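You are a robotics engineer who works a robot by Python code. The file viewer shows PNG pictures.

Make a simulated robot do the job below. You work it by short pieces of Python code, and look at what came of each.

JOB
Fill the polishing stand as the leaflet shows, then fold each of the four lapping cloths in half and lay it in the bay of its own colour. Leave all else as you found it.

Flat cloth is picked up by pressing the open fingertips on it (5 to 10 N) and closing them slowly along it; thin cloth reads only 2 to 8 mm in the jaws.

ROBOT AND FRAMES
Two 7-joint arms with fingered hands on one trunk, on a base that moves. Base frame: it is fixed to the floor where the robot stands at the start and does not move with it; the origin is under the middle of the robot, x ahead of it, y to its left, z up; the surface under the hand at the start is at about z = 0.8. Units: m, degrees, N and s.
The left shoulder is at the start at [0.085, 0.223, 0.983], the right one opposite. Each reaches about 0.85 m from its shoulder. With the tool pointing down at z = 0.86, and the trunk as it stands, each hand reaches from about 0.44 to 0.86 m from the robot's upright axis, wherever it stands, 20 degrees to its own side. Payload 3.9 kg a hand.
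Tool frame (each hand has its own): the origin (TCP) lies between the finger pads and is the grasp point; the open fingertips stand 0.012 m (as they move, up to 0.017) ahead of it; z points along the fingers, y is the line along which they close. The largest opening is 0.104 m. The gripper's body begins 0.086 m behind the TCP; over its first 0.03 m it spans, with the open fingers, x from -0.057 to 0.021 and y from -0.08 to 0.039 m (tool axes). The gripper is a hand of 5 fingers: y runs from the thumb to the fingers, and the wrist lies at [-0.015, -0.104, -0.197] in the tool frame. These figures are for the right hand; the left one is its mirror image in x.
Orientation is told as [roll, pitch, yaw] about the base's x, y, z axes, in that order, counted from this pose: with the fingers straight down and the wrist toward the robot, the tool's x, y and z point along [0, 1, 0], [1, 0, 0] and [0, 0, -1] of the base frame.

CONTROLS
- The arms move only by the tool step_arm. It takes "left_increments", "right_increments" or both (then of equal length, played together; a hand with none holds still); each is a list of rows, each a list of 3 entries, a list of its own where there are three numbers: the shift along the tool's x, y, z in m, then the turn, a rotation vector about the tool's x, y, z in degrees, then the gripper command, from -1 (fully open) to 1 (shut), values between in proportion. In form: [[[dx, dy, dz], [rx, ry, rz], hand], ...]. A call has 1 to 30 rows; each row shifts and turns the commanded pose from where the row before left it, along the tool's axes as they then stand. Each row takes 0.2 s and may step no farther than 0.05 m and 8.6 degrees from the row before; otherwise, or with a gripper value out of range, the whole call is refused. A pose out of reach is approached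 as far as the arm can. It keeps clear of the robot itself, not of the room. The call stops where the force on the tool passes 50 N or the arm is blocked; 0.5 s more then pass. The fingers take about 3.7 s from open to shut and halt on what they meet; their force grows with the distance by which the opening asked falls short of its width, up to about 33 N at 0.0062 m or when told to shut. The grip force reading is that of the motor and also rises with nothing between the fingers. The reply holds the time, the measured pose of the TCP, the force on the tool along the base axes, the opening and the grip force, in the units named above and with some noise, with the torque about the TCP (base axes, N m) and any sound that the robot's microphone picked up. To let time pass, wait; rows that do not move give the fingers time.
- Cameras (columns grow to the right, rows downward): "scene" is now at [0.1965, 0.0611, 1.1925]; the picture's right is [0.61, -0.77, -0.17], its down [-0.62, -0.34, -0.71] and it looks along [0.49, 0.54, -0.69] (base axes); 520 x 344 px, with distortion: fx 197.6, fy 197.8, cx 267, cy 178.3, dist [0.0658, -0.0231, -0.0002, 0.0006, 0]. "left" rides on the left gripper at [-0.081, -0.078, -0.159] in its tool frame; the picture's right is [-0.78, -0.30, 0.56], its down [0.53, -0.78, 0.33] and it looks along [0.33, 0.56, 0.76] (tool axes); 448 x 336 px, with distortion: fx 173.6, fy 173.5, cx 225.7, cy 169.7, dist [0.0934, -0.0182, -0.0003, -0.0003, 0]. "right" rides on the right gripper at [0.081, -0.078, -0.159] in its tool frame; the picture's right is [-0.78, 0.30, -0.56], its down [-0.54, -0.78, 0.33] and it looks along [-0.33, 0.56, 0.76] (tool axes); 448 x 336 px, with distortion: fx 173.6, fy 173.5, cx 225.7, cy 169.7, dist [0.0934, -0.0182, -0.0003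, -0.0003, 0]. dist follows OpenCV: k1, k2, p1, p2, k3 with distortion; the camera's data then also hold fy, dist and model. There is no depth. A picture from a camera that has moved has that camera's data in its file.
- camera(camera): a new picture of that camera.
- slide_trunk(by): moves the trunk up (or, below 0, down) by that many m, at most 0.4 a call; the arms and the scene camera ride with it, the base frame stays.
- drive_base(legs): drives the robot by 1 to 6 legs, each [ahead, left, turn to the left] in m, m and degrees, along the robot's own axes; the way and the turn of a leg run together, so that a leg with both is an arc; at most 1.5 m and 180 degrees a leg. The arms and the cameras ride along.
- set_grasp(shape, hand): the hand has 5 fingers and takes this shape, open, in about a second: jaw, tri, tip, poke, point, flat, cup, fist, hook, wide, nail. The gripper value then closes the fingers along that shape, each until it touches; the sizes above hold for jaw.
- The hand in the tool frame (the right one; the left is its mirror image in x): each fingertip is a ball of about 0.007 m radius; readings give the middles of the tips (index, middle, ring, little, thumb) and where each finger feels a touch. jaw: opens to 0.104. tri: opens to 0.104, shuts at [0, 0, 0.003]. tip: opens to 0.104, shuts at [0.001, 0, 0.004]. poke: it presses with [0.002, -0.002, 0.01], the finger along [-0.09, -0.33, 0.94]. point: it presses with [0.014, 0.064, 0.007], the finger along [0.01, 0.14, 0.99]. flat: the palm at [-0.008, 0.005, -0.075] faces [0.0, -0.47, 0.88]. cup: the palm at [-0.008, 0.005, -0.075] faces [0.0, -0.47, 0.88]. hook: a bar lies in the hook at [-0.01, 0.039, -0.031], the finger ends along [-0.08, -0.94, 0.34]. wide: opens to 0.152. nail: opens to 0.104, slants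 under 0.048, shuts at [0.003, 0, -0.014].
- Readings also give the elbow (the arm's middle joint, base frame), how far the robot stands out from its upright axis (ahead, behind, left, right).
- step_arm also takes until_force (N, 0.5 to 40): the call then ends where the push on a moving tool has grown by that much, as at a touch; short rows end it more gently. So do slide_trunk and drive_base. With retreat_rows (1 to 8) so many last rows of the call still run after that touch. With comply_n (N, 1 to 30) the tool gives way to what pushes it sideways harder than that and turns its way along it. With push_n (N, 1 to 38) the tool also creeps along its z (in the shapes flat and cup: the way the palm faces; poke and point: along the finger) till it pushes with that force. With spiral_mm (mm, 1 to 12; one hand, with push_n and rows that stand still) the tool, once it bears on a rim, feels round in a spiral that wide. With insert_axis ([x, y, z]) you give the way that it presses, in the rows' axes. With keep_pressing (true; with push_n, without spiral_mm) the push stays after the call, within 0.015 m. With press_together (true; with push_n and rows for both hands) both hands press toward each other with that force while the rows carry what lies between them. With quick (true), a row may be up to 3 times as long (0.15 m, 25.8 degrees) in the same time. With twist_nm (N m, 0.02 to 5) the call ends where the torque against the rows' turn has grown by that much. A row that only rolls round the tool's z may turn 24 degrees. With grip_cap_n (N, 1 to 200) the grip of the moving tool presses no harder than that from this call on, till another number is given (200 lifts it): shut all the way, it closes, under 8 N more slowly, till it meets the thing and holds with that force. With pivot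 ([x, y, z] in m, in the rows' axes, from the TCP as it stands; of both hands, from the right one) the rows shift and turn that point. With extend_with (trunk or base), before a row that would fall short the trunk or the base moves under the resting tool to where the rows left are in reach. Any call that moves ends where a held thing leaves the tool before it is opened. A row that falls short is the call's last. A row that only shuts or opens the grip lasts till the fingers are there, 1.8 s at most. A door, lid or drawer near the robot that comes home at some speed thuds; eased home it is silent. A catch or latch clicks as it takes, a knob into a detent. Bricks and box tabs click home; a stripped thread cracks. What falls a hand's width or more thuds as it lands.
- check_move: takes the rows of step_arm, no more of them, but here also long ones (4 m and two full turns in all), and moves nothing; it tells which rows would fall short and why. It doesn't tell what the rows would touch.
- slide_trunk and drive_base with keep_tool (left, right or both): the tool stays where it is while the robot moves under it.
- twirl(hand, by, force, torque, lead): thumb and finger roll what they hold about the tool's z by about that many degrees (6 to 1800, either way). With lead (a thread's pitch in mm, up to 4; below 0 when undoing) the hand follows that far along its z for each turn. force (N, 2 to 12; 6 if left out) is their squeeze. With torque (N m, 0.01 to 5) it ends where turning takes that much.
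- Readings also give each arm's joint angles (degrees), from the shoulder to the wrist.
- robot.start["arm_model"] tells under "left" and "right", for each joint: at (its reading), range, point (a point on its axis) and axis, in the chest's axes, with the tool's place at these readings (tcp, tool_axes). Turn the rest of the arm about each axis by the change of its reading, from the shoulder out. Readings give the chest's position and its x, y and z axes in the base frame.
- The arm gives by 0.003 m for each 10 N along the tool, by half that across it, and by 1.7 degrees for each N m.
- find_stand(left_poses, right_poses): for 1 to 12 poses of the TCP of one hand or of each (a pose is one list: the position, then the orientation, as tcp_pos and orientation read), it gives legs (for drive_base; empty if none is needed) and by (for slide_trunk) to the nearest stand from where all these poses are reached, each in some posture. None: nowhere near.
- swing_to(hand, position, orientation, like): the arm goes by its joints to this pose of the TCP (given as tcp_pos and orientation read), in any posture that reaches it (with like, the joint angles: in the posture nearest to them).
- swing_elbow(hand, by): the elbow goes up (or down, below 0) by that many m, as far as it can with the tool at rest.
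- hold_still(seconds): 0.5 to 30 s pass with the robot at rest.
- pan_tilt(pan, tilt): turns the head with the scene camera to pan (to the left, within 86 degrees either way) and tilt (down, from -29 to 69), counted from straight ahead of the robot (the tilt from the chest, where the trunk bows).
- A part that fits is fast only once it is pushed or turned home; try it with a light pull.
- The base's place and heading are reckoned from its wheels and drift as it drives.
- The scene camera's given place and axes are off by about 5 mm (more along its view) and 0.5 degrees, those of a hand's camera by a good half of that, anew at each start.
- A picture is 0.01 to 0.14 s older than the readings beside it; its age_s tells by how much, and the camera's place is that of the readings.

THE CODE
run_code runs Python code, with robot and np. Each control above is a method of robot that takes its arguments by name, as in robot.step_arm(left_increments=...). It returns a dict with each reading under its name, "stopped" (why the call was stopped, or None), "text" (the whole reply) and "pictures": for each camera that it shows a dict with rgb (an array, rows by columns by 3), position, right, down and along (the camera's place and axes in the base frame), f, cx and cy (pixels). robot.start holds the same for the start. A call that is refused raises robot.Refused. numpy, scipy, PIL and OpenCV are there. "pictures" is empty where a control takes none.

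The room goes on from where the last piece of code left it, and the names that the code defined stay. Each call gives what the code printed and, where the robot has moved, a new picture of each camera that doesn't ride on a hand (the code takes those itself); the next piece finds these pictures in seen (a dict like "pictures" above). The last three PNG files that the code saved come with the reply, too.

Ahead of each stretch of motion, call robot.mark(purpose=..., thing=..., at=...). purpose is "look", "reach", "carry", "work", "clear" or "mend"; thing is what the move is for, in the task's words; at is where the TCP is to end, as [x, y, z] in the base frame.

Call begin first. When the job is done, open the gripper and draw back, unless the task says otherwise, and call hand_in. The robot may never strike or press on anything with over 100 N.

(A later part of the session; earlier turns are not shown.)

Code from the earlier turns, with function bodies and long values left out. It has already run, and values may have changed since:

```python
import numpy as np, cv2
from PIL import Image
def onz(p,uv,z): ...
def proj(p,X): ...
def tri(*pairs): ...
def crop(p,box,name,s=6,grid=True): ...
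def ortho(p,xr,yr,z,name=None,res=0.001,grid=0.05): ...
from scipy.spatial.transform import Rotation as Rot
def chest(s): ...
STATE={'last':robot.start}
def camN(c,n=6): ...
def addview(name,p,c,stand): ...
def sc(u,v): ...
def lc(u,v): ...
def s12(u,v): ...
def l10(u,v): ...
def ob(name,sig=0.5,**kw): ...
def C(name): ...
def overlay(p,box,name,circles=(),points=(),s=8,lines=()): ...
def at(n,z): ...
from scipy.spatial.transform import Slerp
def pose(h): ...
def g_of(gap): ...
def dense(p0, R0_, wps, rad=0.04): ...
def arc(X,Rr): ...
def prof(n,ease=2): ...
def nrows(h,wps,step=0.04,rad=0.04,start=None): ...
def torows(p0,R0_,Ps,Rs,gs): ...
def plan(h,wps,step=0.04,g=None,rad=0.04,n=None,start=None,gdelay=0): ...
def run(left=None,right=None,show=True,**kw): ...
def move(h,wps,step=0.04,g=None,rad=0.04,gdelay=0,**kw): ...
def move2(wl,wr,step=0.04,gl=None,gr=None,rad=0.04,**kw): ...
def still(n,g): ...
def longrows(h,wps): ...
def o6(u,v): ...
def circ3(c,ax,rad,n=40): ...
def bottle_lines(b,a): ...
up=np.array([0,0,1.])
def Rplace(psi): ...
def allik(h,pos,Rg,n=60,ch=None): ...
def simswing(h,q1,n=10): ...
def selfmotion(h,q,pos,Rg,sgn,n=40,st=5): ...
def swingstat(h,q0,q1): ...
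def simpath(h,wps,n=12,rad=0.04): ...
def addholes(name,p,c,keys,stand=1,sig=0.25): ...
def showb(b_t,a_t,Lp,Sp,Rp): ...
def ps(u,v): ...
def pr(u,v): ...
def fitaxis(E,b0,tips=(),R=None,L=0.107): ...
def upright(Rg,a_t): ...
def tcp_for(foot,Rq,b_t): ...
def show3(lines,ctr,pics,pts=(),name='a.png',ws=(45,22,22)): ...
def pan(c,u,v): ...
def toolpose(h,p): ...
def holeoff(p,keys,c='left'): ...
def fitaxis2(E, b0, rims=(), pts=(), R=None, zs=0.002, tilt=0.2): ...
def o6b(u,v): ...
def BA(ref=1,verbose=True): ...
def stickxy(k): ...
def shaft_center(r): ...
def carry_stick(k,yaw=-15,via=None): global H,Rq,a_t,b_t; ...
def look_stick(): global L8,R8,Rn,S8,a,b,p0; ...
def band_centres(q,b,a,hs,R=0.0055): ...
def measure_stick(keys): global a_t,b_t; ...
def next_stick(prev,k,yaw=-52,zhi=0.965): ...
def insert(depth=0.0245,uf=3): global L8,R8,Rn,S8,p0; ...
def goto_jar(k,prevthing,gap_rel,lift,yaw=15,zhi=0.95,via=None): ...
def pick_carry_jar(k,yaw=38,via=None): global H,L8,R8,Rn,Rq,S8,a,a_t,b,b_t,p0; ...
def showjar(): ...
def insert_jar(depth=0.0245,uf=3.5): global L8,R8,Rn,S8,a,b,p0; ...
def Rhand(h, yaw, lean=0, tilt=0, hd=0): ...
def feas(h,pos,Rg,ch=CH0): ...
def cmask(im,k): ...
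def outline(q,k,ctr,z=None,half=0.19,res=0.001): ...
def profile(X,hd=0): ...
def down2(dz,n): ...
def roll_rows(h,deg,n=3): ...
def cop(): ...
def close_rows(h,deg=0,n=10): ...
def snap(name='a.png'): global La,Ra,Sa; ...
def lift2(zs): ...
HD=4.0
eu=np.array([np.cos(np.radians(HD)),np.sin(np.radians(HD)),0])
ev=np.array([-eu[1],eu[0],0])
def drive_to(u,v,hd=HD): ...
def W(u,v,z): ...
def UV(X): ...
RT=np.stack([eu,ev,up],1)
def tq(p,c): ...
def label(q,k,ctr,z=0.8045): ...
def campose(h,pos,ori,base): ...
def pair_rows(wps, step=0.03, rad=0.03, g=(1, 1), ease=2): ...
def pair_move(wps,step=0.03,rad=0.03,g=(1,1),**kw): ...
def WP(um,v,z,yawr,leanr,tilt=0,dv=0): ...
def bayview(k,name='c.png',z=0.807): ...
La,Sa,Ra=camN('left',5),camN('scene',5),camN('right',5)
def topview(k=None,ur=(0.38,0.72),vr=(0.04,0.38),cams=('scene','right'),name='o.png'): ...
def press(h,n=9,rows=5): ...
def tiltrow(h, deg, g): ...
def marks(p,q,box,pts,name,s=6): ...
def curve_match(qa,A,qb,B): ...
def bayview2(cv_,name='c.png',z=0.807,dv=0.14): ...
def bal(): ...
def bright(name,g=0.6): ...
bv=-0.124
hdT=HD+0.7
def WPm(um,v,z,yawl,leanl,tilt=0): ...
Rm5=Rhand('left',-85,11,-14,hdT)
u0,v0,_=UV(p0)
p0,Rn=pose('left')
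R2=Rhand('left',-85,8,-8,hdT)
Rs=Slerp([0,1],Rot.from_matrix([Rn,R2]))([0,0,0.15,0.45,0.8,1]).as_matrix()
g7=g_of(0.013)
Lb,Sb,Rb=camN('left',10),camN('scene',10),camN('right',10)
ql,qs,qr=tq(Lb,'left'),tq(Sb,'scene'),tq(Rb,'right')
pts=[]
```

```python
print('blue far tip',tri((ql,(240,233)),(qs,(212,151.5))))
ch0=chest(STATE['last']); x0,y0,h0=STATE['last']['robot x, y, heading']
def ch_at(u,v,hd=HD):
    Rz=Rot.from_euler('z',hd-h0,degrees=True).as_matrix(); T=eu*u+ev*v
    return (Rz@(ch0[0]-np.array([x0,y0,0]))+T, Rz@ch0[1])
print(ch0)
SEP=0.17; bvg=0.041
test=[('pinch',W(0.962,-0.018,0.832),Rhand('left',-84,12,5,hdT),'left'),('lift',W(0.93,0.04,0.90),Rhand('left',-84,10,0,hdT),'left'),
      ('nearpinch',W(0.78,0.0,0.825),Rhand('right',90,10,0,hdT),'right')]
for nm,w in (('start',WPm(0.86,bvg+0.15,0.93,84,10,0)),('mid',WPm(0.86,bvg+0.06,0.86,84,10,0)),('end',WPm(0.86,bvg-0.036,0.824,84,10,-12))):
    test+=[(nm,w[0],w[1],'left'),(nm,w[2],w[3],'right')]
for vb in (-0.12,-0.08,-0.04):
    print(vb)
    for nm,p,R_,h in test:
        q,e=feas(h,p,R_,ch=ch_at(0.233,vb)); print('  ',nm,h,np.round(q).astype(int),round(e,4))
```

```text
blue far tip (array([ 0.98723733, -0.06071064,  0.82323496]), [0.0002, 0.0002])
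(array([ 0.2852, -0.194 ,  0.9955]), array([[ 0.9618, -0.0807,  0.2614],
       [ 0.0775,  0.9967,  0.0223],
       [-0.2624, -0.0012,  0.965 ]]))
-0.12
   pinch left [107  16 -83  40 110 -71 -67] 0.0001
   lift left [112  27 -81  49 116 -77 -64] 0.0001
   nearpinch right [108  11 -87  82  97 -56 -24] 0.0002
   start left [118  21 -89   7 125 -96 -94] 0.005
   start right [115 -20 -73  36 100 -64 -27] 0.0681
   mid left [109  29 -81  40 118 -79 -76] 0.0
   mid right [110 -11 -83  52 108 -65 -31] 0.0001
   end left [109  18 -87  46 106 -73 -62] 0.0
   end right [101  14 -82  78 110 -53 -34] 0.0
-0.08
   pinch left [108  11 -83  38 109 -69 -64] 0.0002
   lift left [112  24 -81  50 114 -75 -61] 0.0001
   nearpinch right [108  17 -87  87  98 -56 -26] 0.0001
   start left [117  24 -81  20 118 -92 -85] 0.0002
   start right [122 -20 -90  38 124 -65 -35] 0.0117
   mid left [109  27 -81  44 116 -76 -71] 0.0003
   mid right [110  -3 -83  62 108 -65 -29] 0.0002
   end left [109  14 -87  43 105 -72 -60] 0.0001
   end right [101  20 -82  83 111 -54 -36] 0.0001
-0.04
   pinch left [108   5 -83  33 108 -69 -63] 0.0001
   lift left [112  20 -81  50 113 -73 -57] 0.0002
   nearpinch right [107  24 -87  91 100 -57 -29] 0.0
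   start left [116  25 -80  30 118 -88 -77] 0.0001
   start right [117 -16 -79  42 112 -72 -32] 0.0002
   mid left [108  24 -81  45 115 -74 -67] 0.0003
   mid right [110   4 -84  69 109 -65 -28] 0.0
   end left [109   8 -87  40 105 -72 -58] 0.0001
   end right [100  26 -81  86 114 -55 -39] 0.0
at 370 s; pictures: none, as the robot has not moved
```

```python
robot.mark(purpose='mend',thing='green lapping cloth',at=W(0.962,-0.018,0.832).round(3).tolist())
r=drive_to(0.231,-0.035)
Lb,Sb,Rb=camN('left',8),camN('scene',8),camN('right',8); ql,qs,qr=tq(Lb,'left'),tq(Sb,'scene'),tq(Rb,'right')
snap(); bayview2(0.04); print(UV(pose('left')[0]),UV(pose('right')[0]))
crop(Sb,(225,135,305,230),'c3.png',s=11)
```

```text
leg [ 0.011  0.182 -0.7  ]
stopped None dt 2.0 u,v 0.235 -0.031 3.8 gaps 0.0139 0.016
[0.94809827 0.10592203 0.9006    ] [0.76854937 0.09572188 0.9015    ]
at 372 s; pictures: scene, t.png, c.png, c3.png
```

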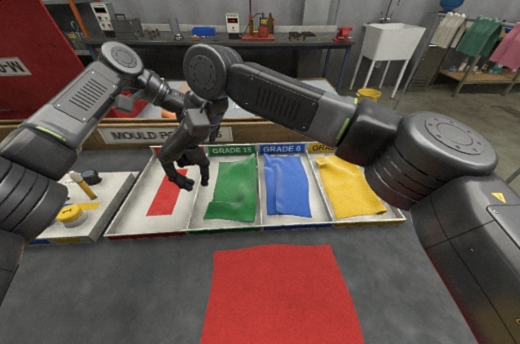

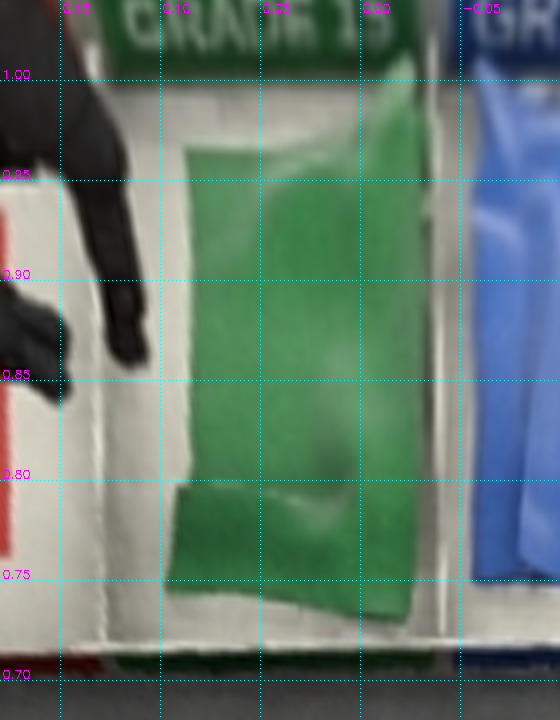

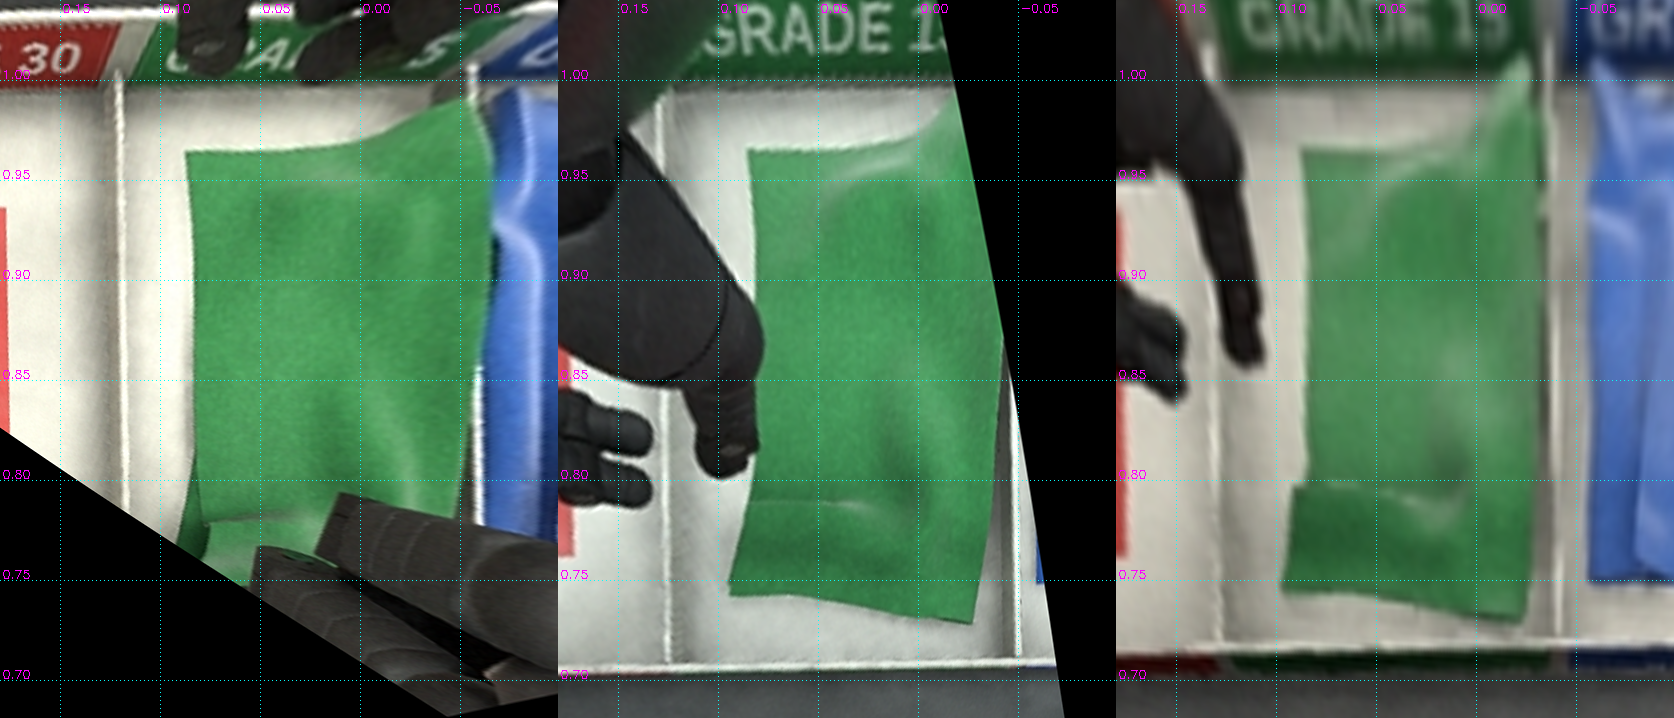

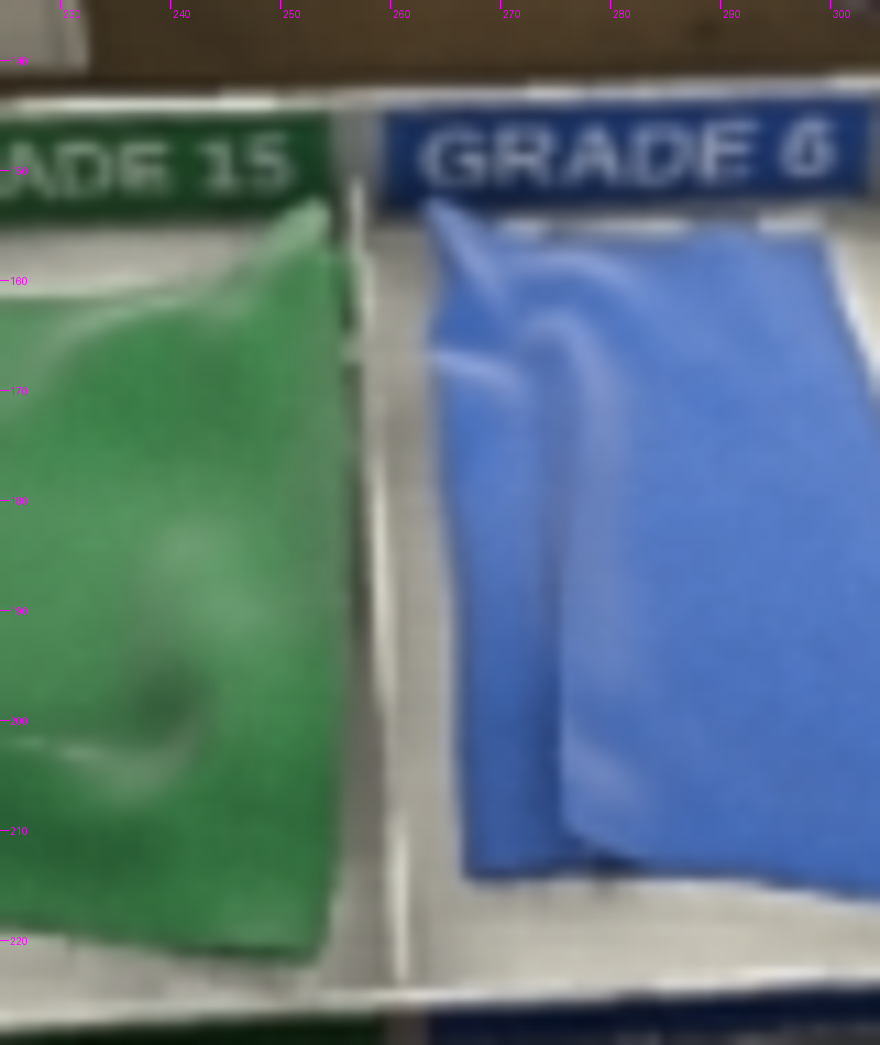

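```python
def px(q,u,v,z=0.807): return tuple(np.ravel(proj(q,np.array([[u,v,z]]))))
print(ql['position'],qs['position'],qr['position'])
sil_l=[px(ql,u,v) for u,v in ((0.99,-0.053),(0.975,-0.062),(0.96,-0.066),(0.93,-0.067),(0.90,-0.065),(0.87,-0.059),(0.83,-0.053),(0.79,-0.048))]
sil_s=[(253.5,153),(254.5,156),(255,162),(255.5,168),(256,176),(256.3,186),(256,196),(255,208),(253.5,221)]
curve_match(ql,sil_l,qs,sil_s)
crop(Lb,(225,90,448,250),'c1.png',s=6)
ortho(qs,(0.68,1.04),(-0.08,0.32),0.819,'o.png',res=0.0005,grid=0.05)
```

```text
[0.84082375 0.19404764 1.03164292] [ 0.45100741 -0.03591395  1.1999923 ] [0.68956426 0.03863451 1.07102569]
(np.float64(233.66369613416234), np.float64(153.50322807523602)) [254. 153.] [ 0.9731 -0.025   0.8325] [0.0, 0.0]
(np.float64(238.2753571777547), np.float64(146.3975379917544)) [254. 155.] [ 0.9566 -0.0269  0.8378] [0.0, 0.0]
(np.float64(243.41518060954948), np.float64(140.83653483750888)) [255. 157.] [ 0.9428 -0.0283  0.8396] [0.0001, 0.0001]
(np.float64(255.0158716735534), np.float64(131.4425358666228)) [255. 162.] [ 0.9172 -0.0294  0.8395] [0.0001, 0.0001]
(np.float64(268.1973456172825), np.float64(122.0950135410685)) [256. 168.] [ 0.8921 -0.0306  0.8368] [0.0001, 0.0001]
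(np.float64(283.70472179314277), np.float64(112.9349710482923)) [256. 175.] [ 0.8669 -0.0313  0.8317] [0.0001, 0.0001]
(np.float64(307.59182165162883), np.float64(97.78845737493931)) [256. 186.] [ 0.8308 -0.0318  0.8262] [0.0001, 0.0001]
(np.float64(336.446513885135), np.float64(78.88603087685725)) [256. 197.] [ 0.7938 -0.0302  0.8237] [0.0001, 0.0001]
at 372 s; pictures: c1.png, o.png
```

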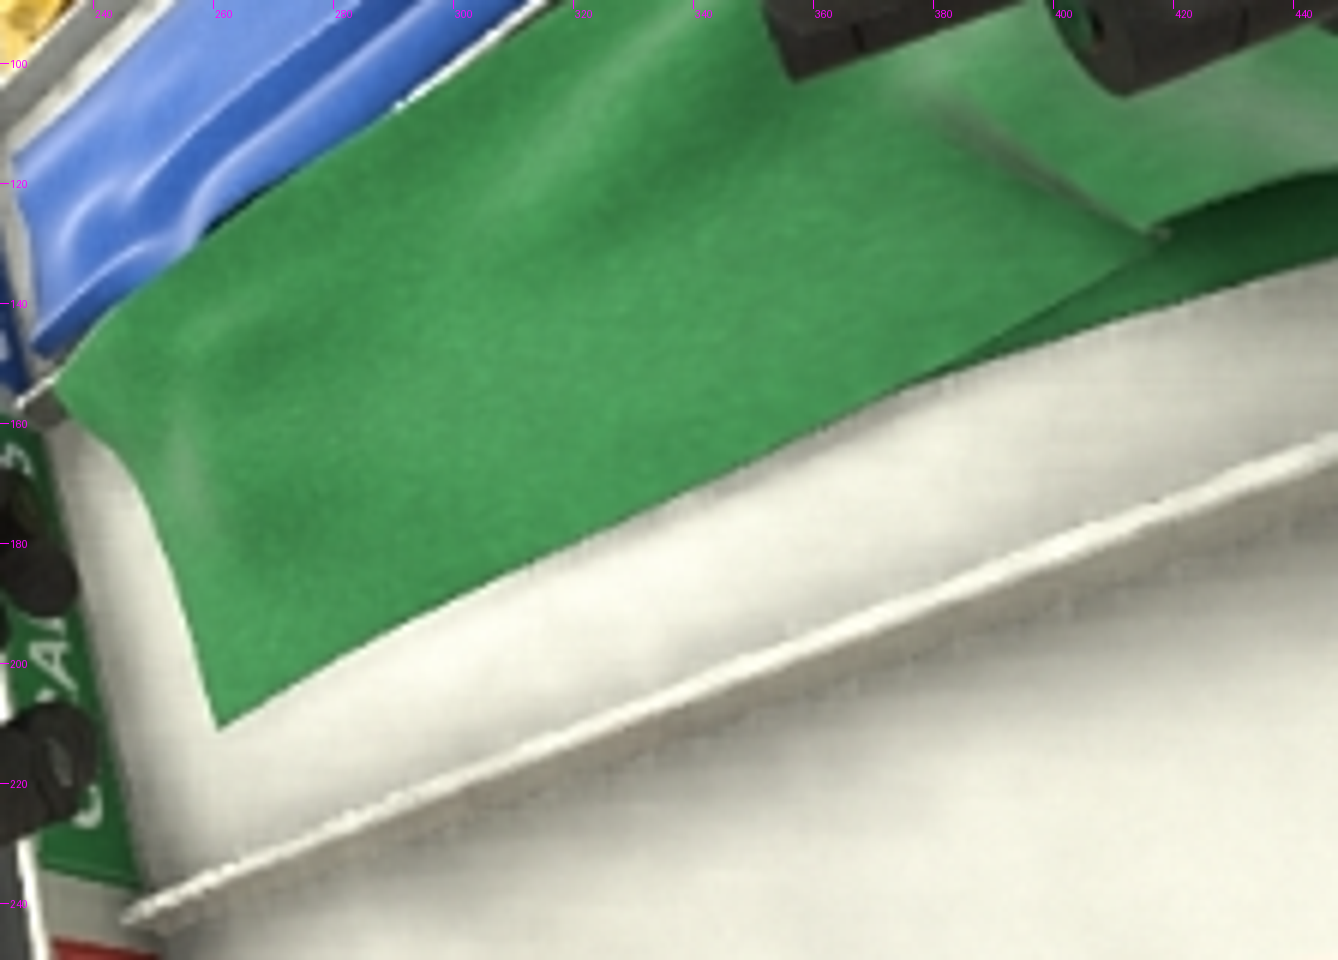

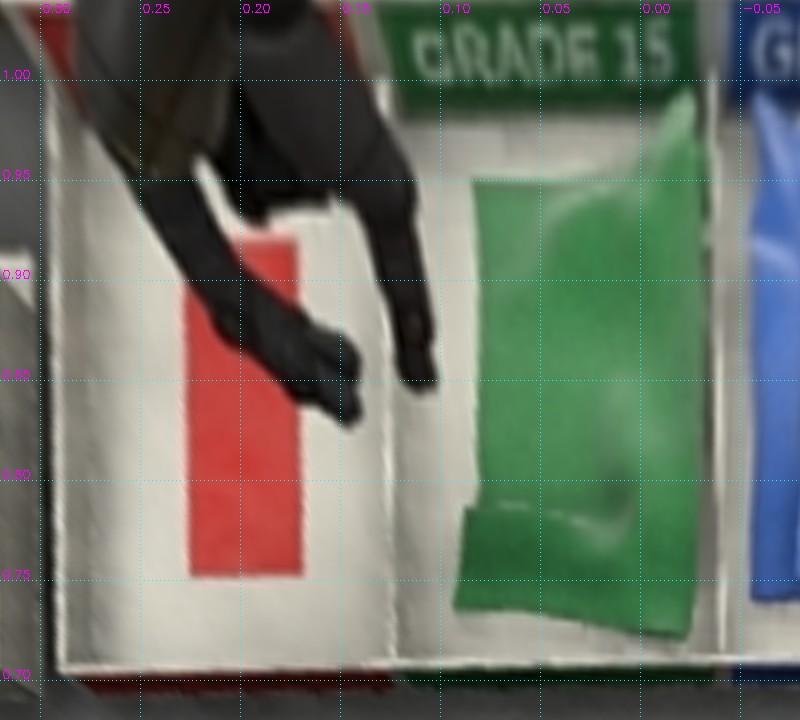

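```python
Rg=Rhand('left',-87,10,2,HD); g8=g_of(0.027); Rr0=Rhand('right',90,0,0,HD)
wps=[(W(0.938,-0.02,0.885),Rg,W(0.768,0.0,0.895),Rr0),(W(0.941,-0.0255,0.8355),Rg,W(0.768,-0.005,0.885),Rr0)]
r=pair_move(wps,step=0.025,rad=0.025,g=(g8,g_of(0.024)))
Lb,Sb=camN('left',4),camN('scene',4); crop(Lb,(190,130,330,270),'c1.png',s=7); crop(Sb,(225,125,295,200),'c3.png',s=12); snap()
```

```text
stopped: None t 375.6
  left [0.9405 0.0397 0.8342] [10.1, 1.5, -83.1] F [0.5, 0.4, -0.6] gap 0.0257 gf 0.0 q [104.   6. -72.  38. 100. -73. -62.]
  right [0.7668 0.0479 0.8847] [-0.2, -0.1, 93.9] F [0.6, 0.0, 0.0] gap 0.0232 gf 0.1 q [108.  22. -76.  84. 108. -72. -28.]
  | left joints allow a turn about the tool's z of: [10.0, -50.0]
  | right joints allow a turn about the tool's z of: [190.0, -70.0]
at 376 s; pictures: scene, c1.png, c3.png, a.png
```

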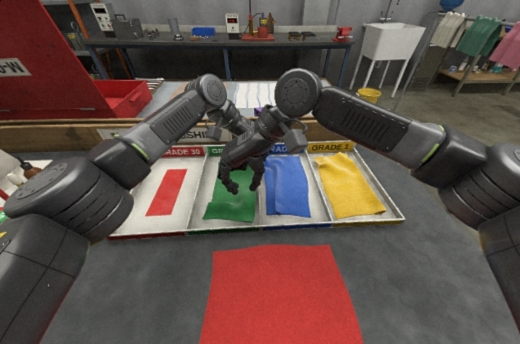

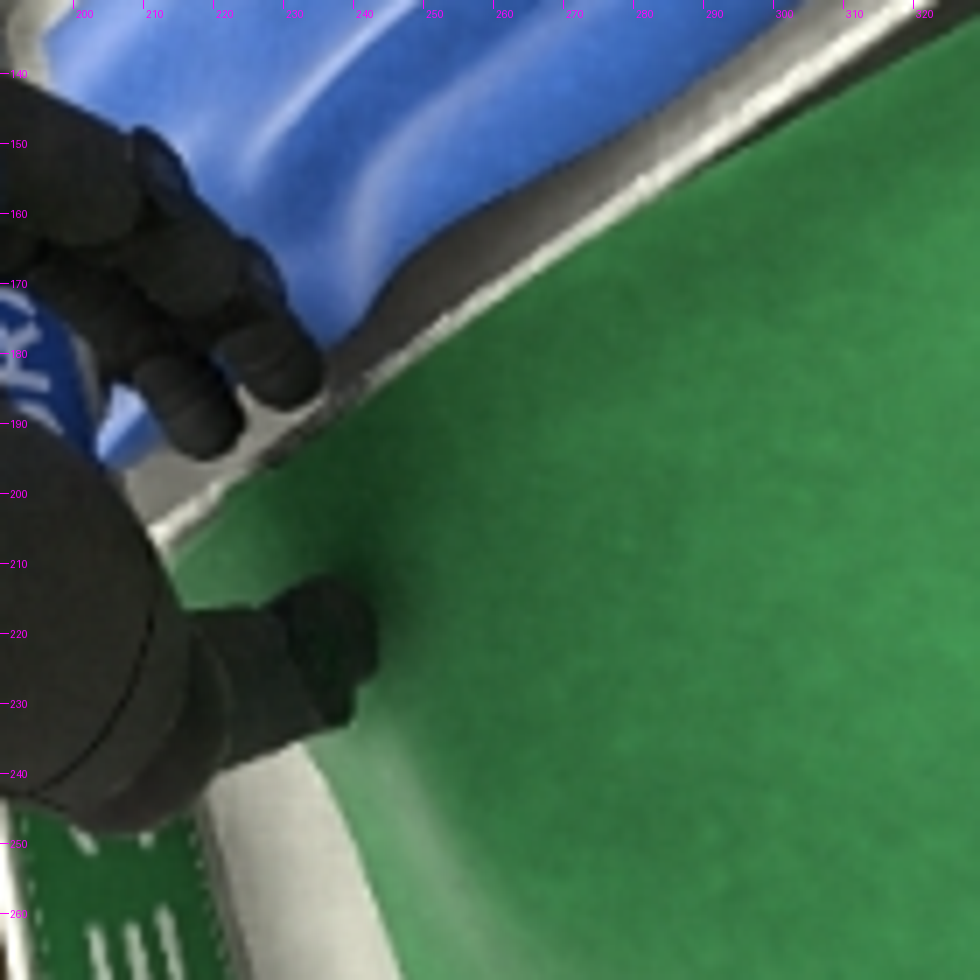

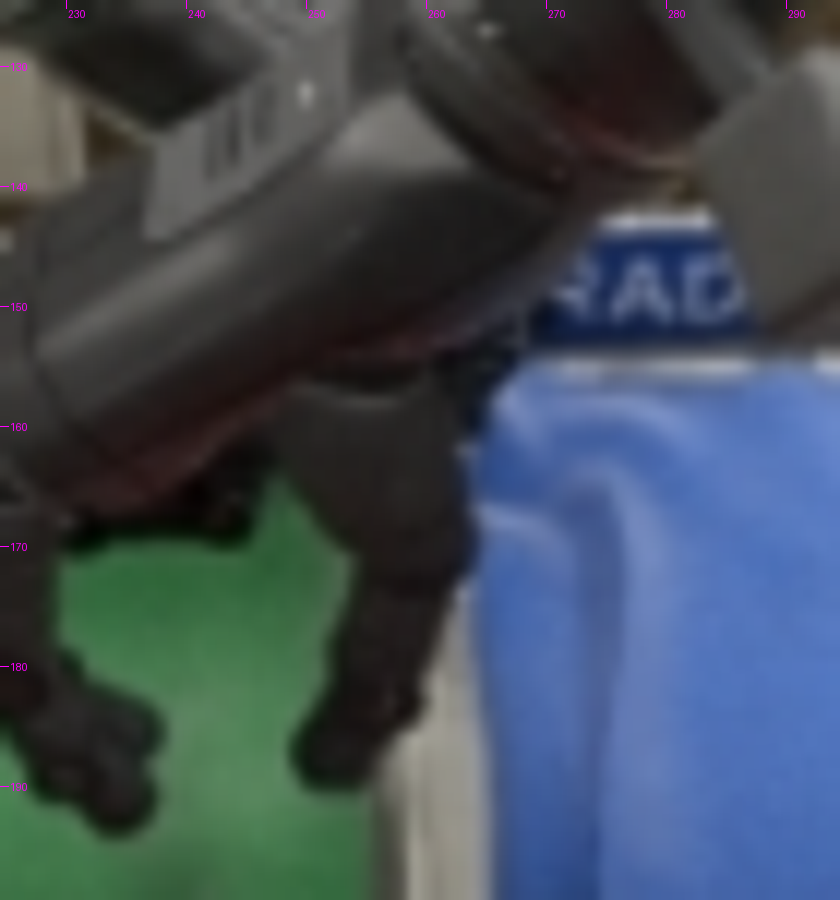

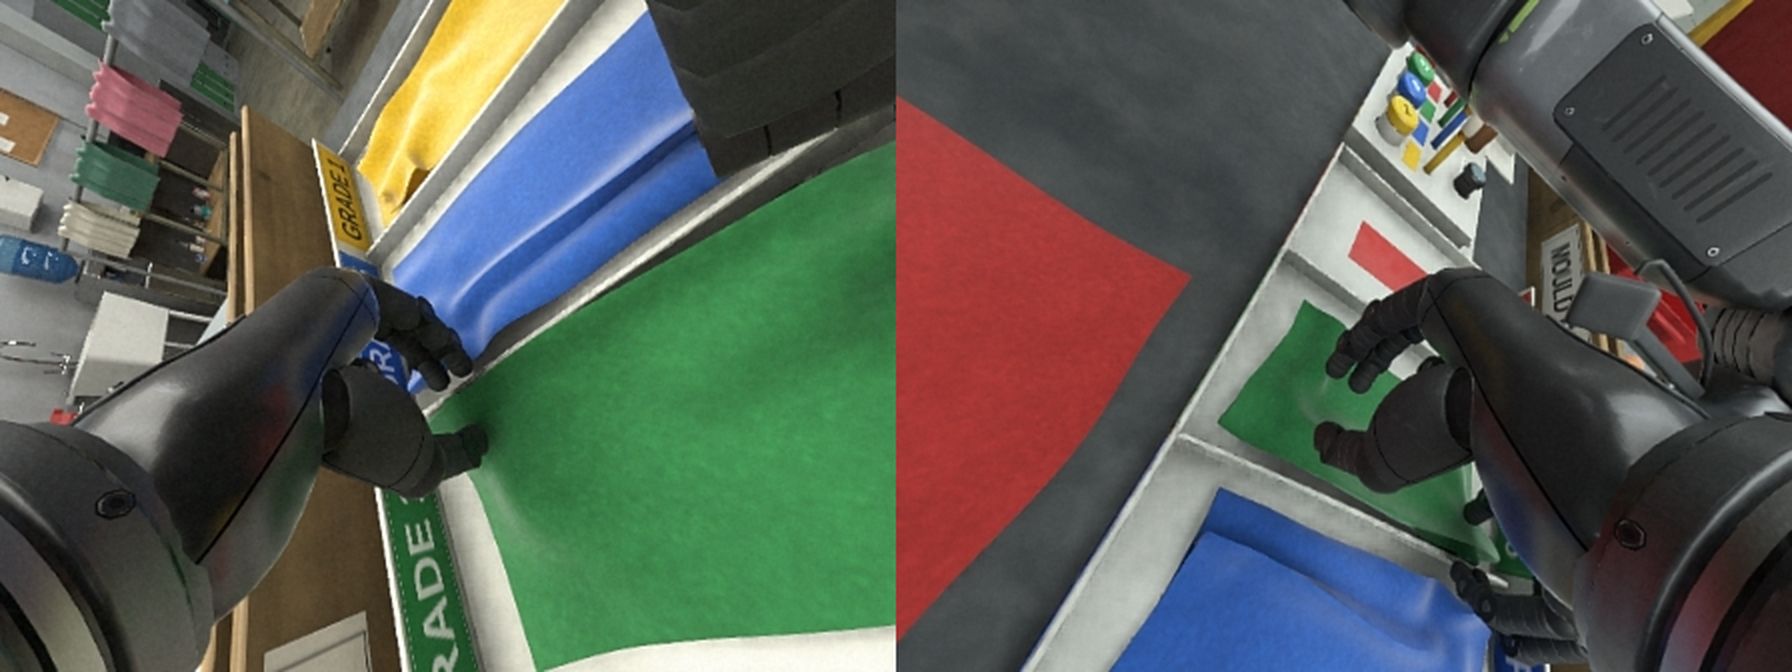

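```python
Lb,Rb=camN('left',8),camN('right',8); ql,qr=tq(Lb,'left'),tq(Rb,'right')
p0,Rn=pose('left'); tips=[RT.T@(p0+Rn@np.array(t)) for t in STATE['last']['left_fingertips']]; print(np.round(tips,4))
pts=[('%.3f'%z,onz(ql,(236,191),z)) for z in (0.815,0.82,0.825,0.83,0.835,0.84)]; print(pts)
marks(Rb,qr,(235,235,320,315),pts,'c2.png',12); bright('c2.png',0.7)
```

```text
[[ 0.9355 -0.0463  0.8284]
 [ 0.9521 -0.0465  0.8311]
 [ 0.9554 -0.02    0.894 ]
 [ 0.9651 -0.0181  0.9016]
 [ 0.94   -0.0051  0.8317]]
[('0.815', array([ 0.93982262, -0.04050352,  0.815     ])), ('0.820', array([ 0.93645901, -0.03794019,  0.82      ])), ('0.825', array([ 0.93309539, -0.03537687,  0.825     ])), ('0.830', array([ 0.92973177, -0.03281354,  0.83      ])), ('0.835', array([ 0.92636816, -0.03025021,  0.835     ])), ('0.840', array([ 0.92300454, -0.02768689,  0.84      ]))]
at 376 s; pictures: c2.png
```

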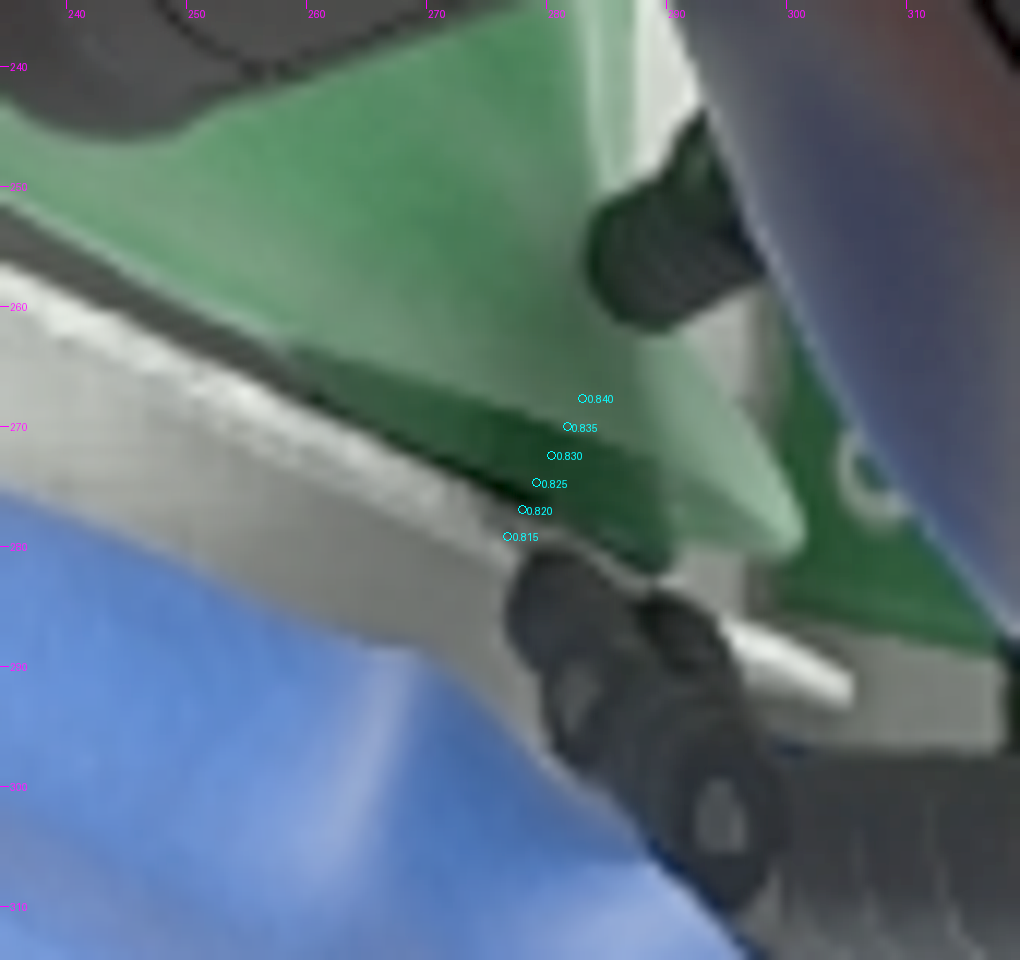

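```python
p0,Rn=pose('left')
r=run(left=torows(p0,Rn,[p0+ev*a for a in (0.002,0.0045,0.007,0.009,0.0105)],[Rn]*5,[1.0]*5)+still(2,1.0),grip_cap_n=12); print(r['left_fingertips'])
p0,Rn=pose('left')
r=run(left=torows(p0,Rn,[p0+up*0.005+ev*0.001,p0+up*0.014+ev*0.004-eu*0.002,p0+up*0.022+ev*0.009-eu*0.004],[Rn]*3,[1.0]*3)); print(UV(pose('left')[0]))
snap(); crop(Ra,(235,215,320,315),'c2.png',s=10); bright('c2.png',0.7)
```

```text
stopped: None t 377.5
  left [0.9401 0.046  0.8358] [10.2, 1.2, -83.1] F [2.9, -6.7, 1.6] gap 0.0 gf 11.8 q [104.   8. -71.  39. 100. -74. -62.]
  | left_touch: [[-0.0128, 0.0212, 0.0125], -, -, -, -]
  | left joints allow a turn about the tool's z of: [10.0, -50.0]
[[-0.0084, 0.0204, 0.0048], [0.0099, -0.0042, 0.0021], [0.0252, -0.0072, -0.0576], [0.0361, -0.0085, -0.0651], [-0.0027, 0.0099, -0.0001]]
stopped: None t 379.2
  left [0.9351 0.0592 0.8564] [10.1, 1.5, -83.1] F [0.4, 0.4, -0.8] gap 0.0 gf 2.5 q [106.   9. -70.  41. 100. -76. -61.]
  | left joints allow a turn about the tool's z of: [10.0, -70.0]
[ 0.93695173 -0.00617349  0.8564    ]
at 379 s; pictures: scene, a.png, c2.png
```

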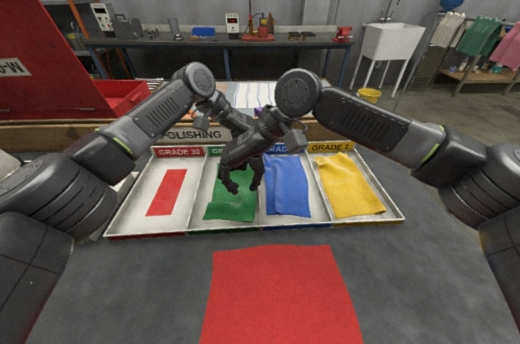

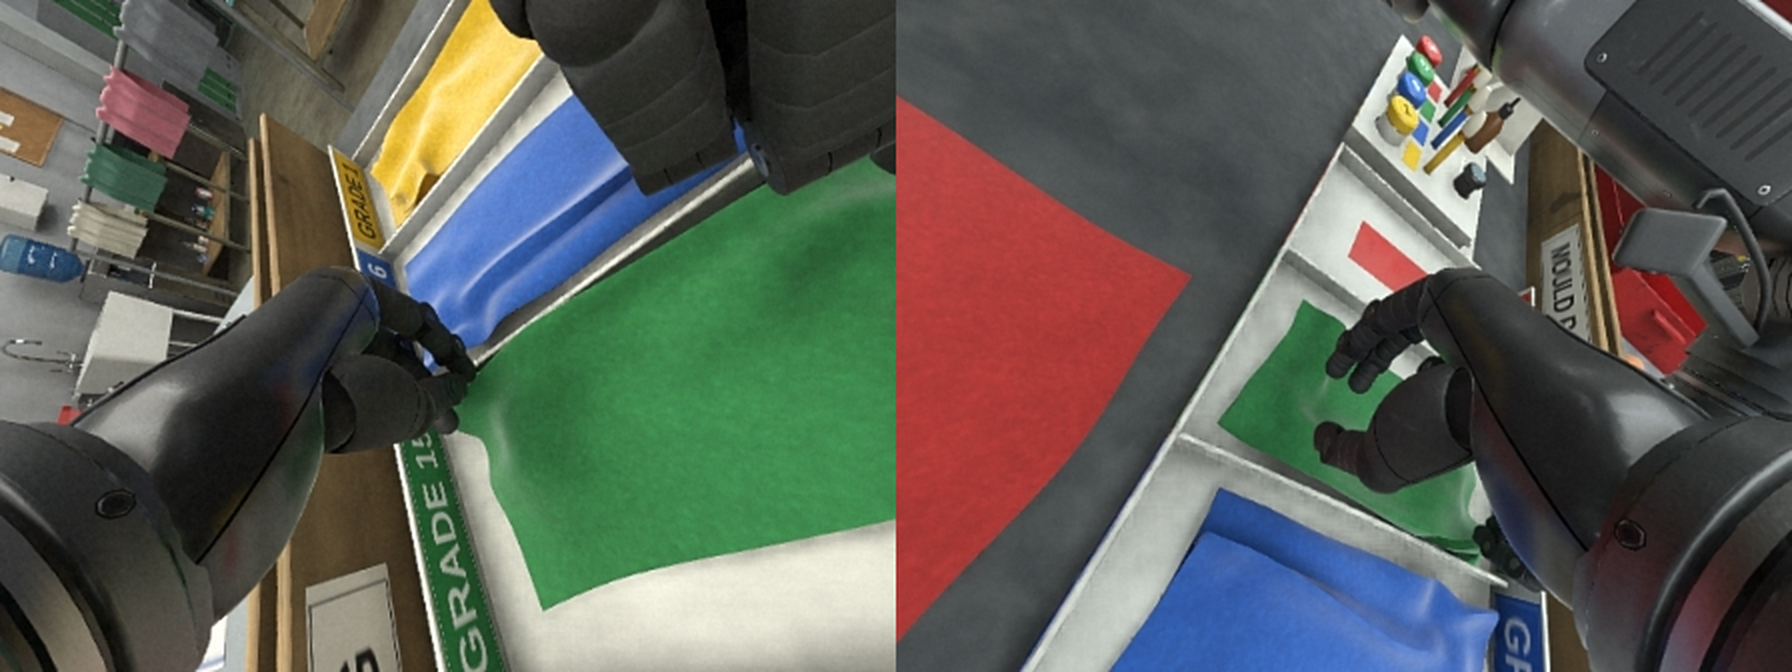

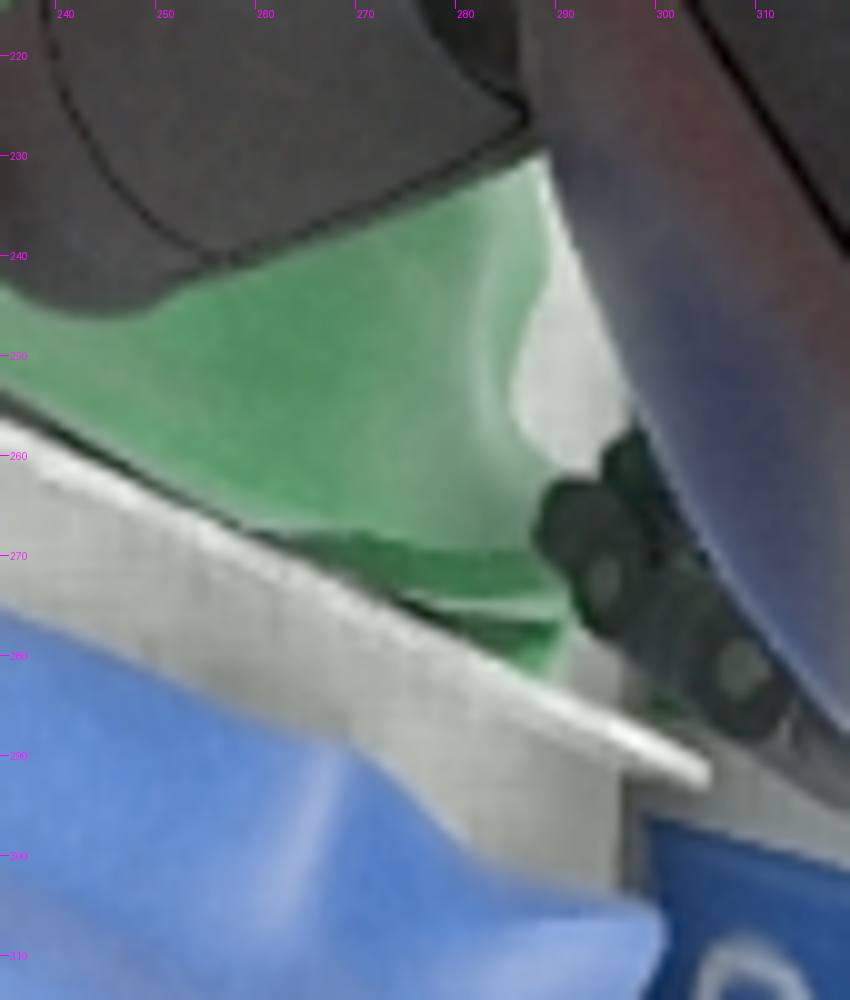

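```python
Lb,Sb,Rb=camN('left',8),camN('scene',8),camN('right',8); ql,qs,qr=tq(Lb,'left'),tq(Sb,'scene'),tq(Rb,'right')
print(STATE['last']['left_fingertips'])
crop(Lb,(200,120,340,320),'c1.png',s=5); bright('c1.png',0.7)
crest_r=[(236,253),(246,260),(255,266),(262,267.5),(270,268),(280,269),(288,269)]
curve_match(ql,[(240,184),(250,174),(262,165),(280,153),(300,141),(330,124)],qr,crest_r)
bayview2(0.04)
```

```text
[[-0.0094, 0.0168, 0.0036], [0.01, -0.0074, 0.0], [0.0243, -0.004, -0.0664], [0.0376, -0.0059, -0.0711], [-0.0014, 0.0102, -0.0009]]
(240, 184) [282. 269.] [ 0.9295 -0.0278  0.8331] [0.0, 0.0]
(250, 174) [273. 268.] [ 0.913  -0.0326  0.8306] [0.0, 0.0]
(262, 165) [262. 267.] [ 0.8974 -0.0372  0.8233] [0.0, 0.0]
(280, 153) [248. 262.] [ 0.8731 -0.0379  0.8209] [0.0, 0.0]
(300, 141) [237. 254.] [ 0.8495 -0.0355  0.8217] [0.0, 0.0]
(330, 124) [236. 253.] [ 0.828  -0.0328  0.8367] [0.0101, 0.0101]
at 379 s; pictures: c1.png, t.png, c.png
```

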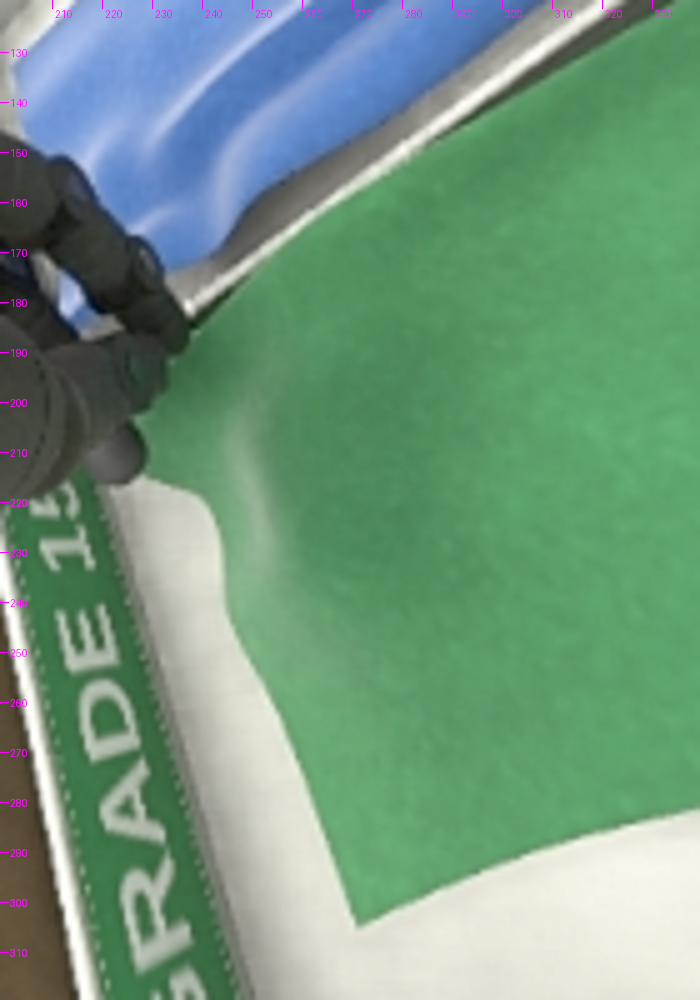

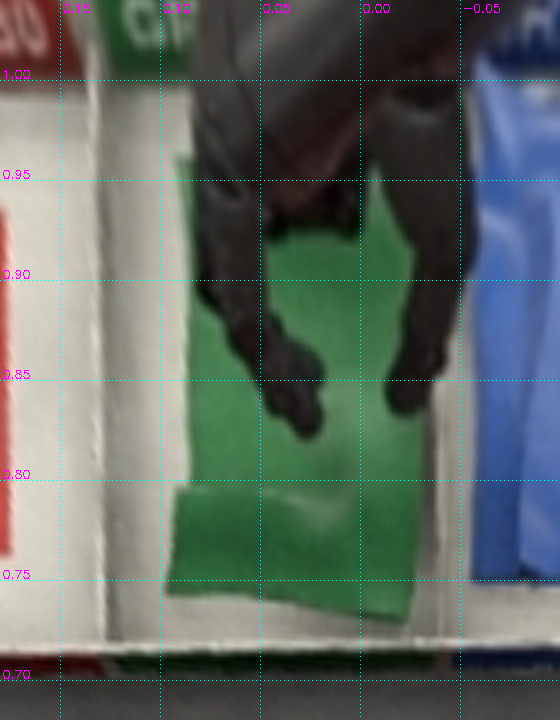

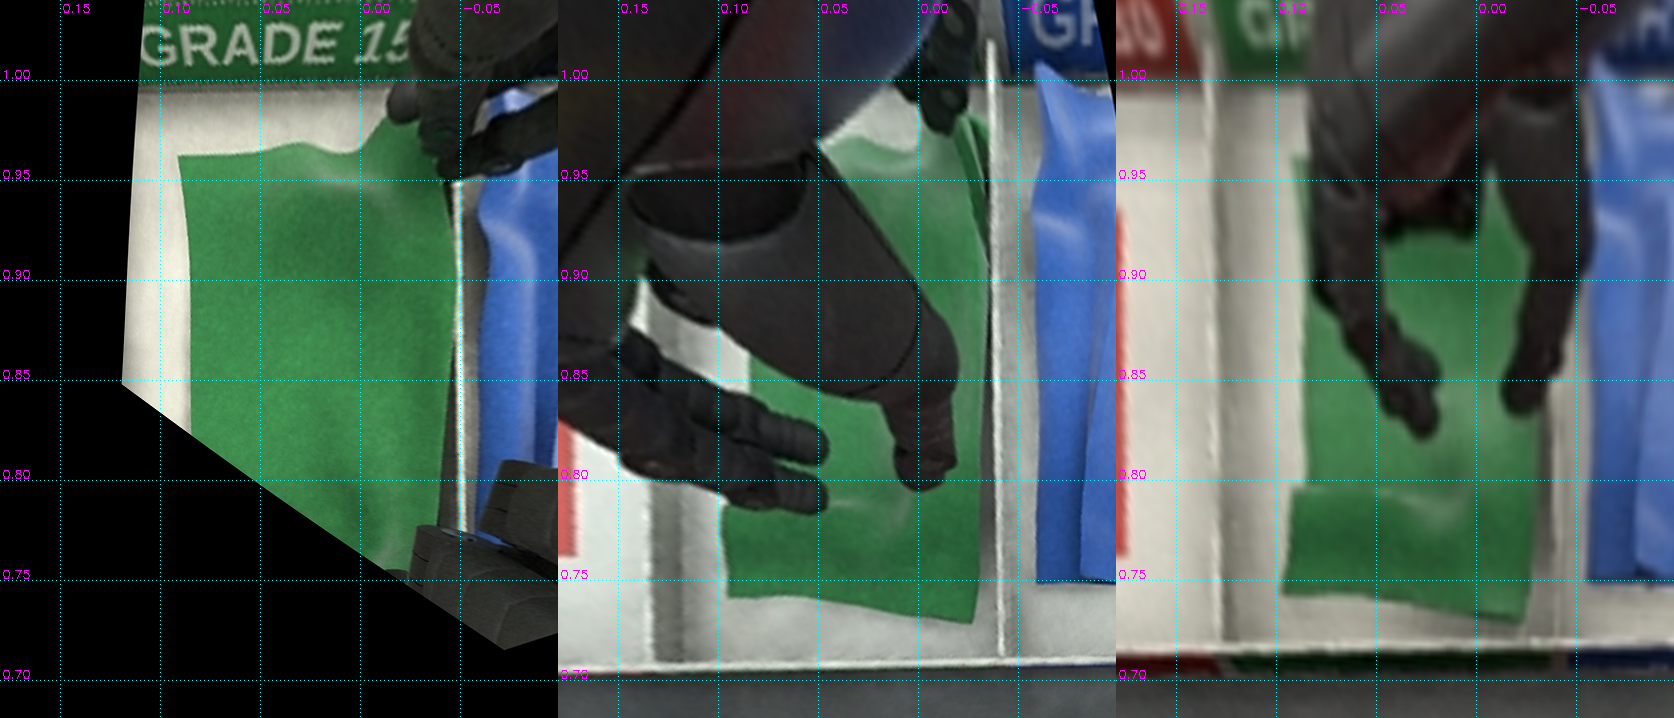

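```python
robot.mark(purpose='mend',thing='green lapping cloth',at=W(0.915,0.07,0.818).round(3).tolist())
Rg=Rhand('left',-87,4,0,HD); g9=g_of(0.014)
r=move('left',[(W(0.925,0.035,0.85),Rg),(W(0.917,0.046,0.8195),Rg)],step=0.016,g=g9,rad=0.015)
r=run(left=still(5,g9),push_n=3,keep_pressing=True)
p0,Rn=pose('left'); d=ev*0.023
r=run(left=torows(p0,Rn,[p0+d*a for a in (0.12,0.38,0.66,0.88,1)],[Rn]*5,[g9]*5),push_n=3)
g8=g_of(0.024)
r=move('left',[(W(0.92,0.066,0.848),Rg),(W(0.938,0.018,0.868),Rg)],step=0.02,g=g8,rad=0.015,gdelay=2)
Lb,Sb,Rb=camN('left',8),camN('scene',8),camN('right',8); ql,qs,qr=tq(Lb,'left'),tq(Sb,'scene'),tq(Rb,'right')
snap(); crop(Lb,(200,120,340,260),'c1.png',s=7); bright('c1.png',0.7); crop(Rb,(225,205,315,300),'c2.png',s=11); bright('c2.png',0.7)
```

```text
stopped: None t 381.2
  left [0.9109 0.1101 0.8195] [4.0, -0.1, -83.0] F [0.3, 0.4, 0.5] gap 0.0142 gf 0.0 q [101.  18. -70.  47. 104. -78. -62.]
  | left joints allow a turn about the tool's z of: [10.0, -80.0]
stopped: None t 382.5
  left [0.912  0.1098 0.8182] [4.1, -0.3, -82.9] F [0.6, 0.2, 4.7] gap 0.0149 gf 0.1 q [100.  17. -70.  46. 104. -78. -62.]
  | left joints allow a turn about the tool's z of: [10.0, -80.0]
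stopped: None t 384.1
  left [0.91   0.1328 0.818 ] [4.0, -0.2, -83.0] F [0.3, 0.1, 1.3] gap 0.0142 gf 10.5 q [100.  20. -69.  47. 104. -80. -63.]
  | left joints allow a turn about the tool's z of: [10.0, -100.0]
stopped: None t 386.3
  left [0.9347 0.0834 0.8674] [4.0, 0.0, -83.0] F [0.1, 0.4, -0.3] gap 0.0247 gf 0.1 q [108.   6. -68.  26. 103. -84. -67.]
  | left joints allow a turn about the tool's z of: [0.0, -110.0]
at 386 s; pictures: scene, a.png, c1.png, c2.png
```

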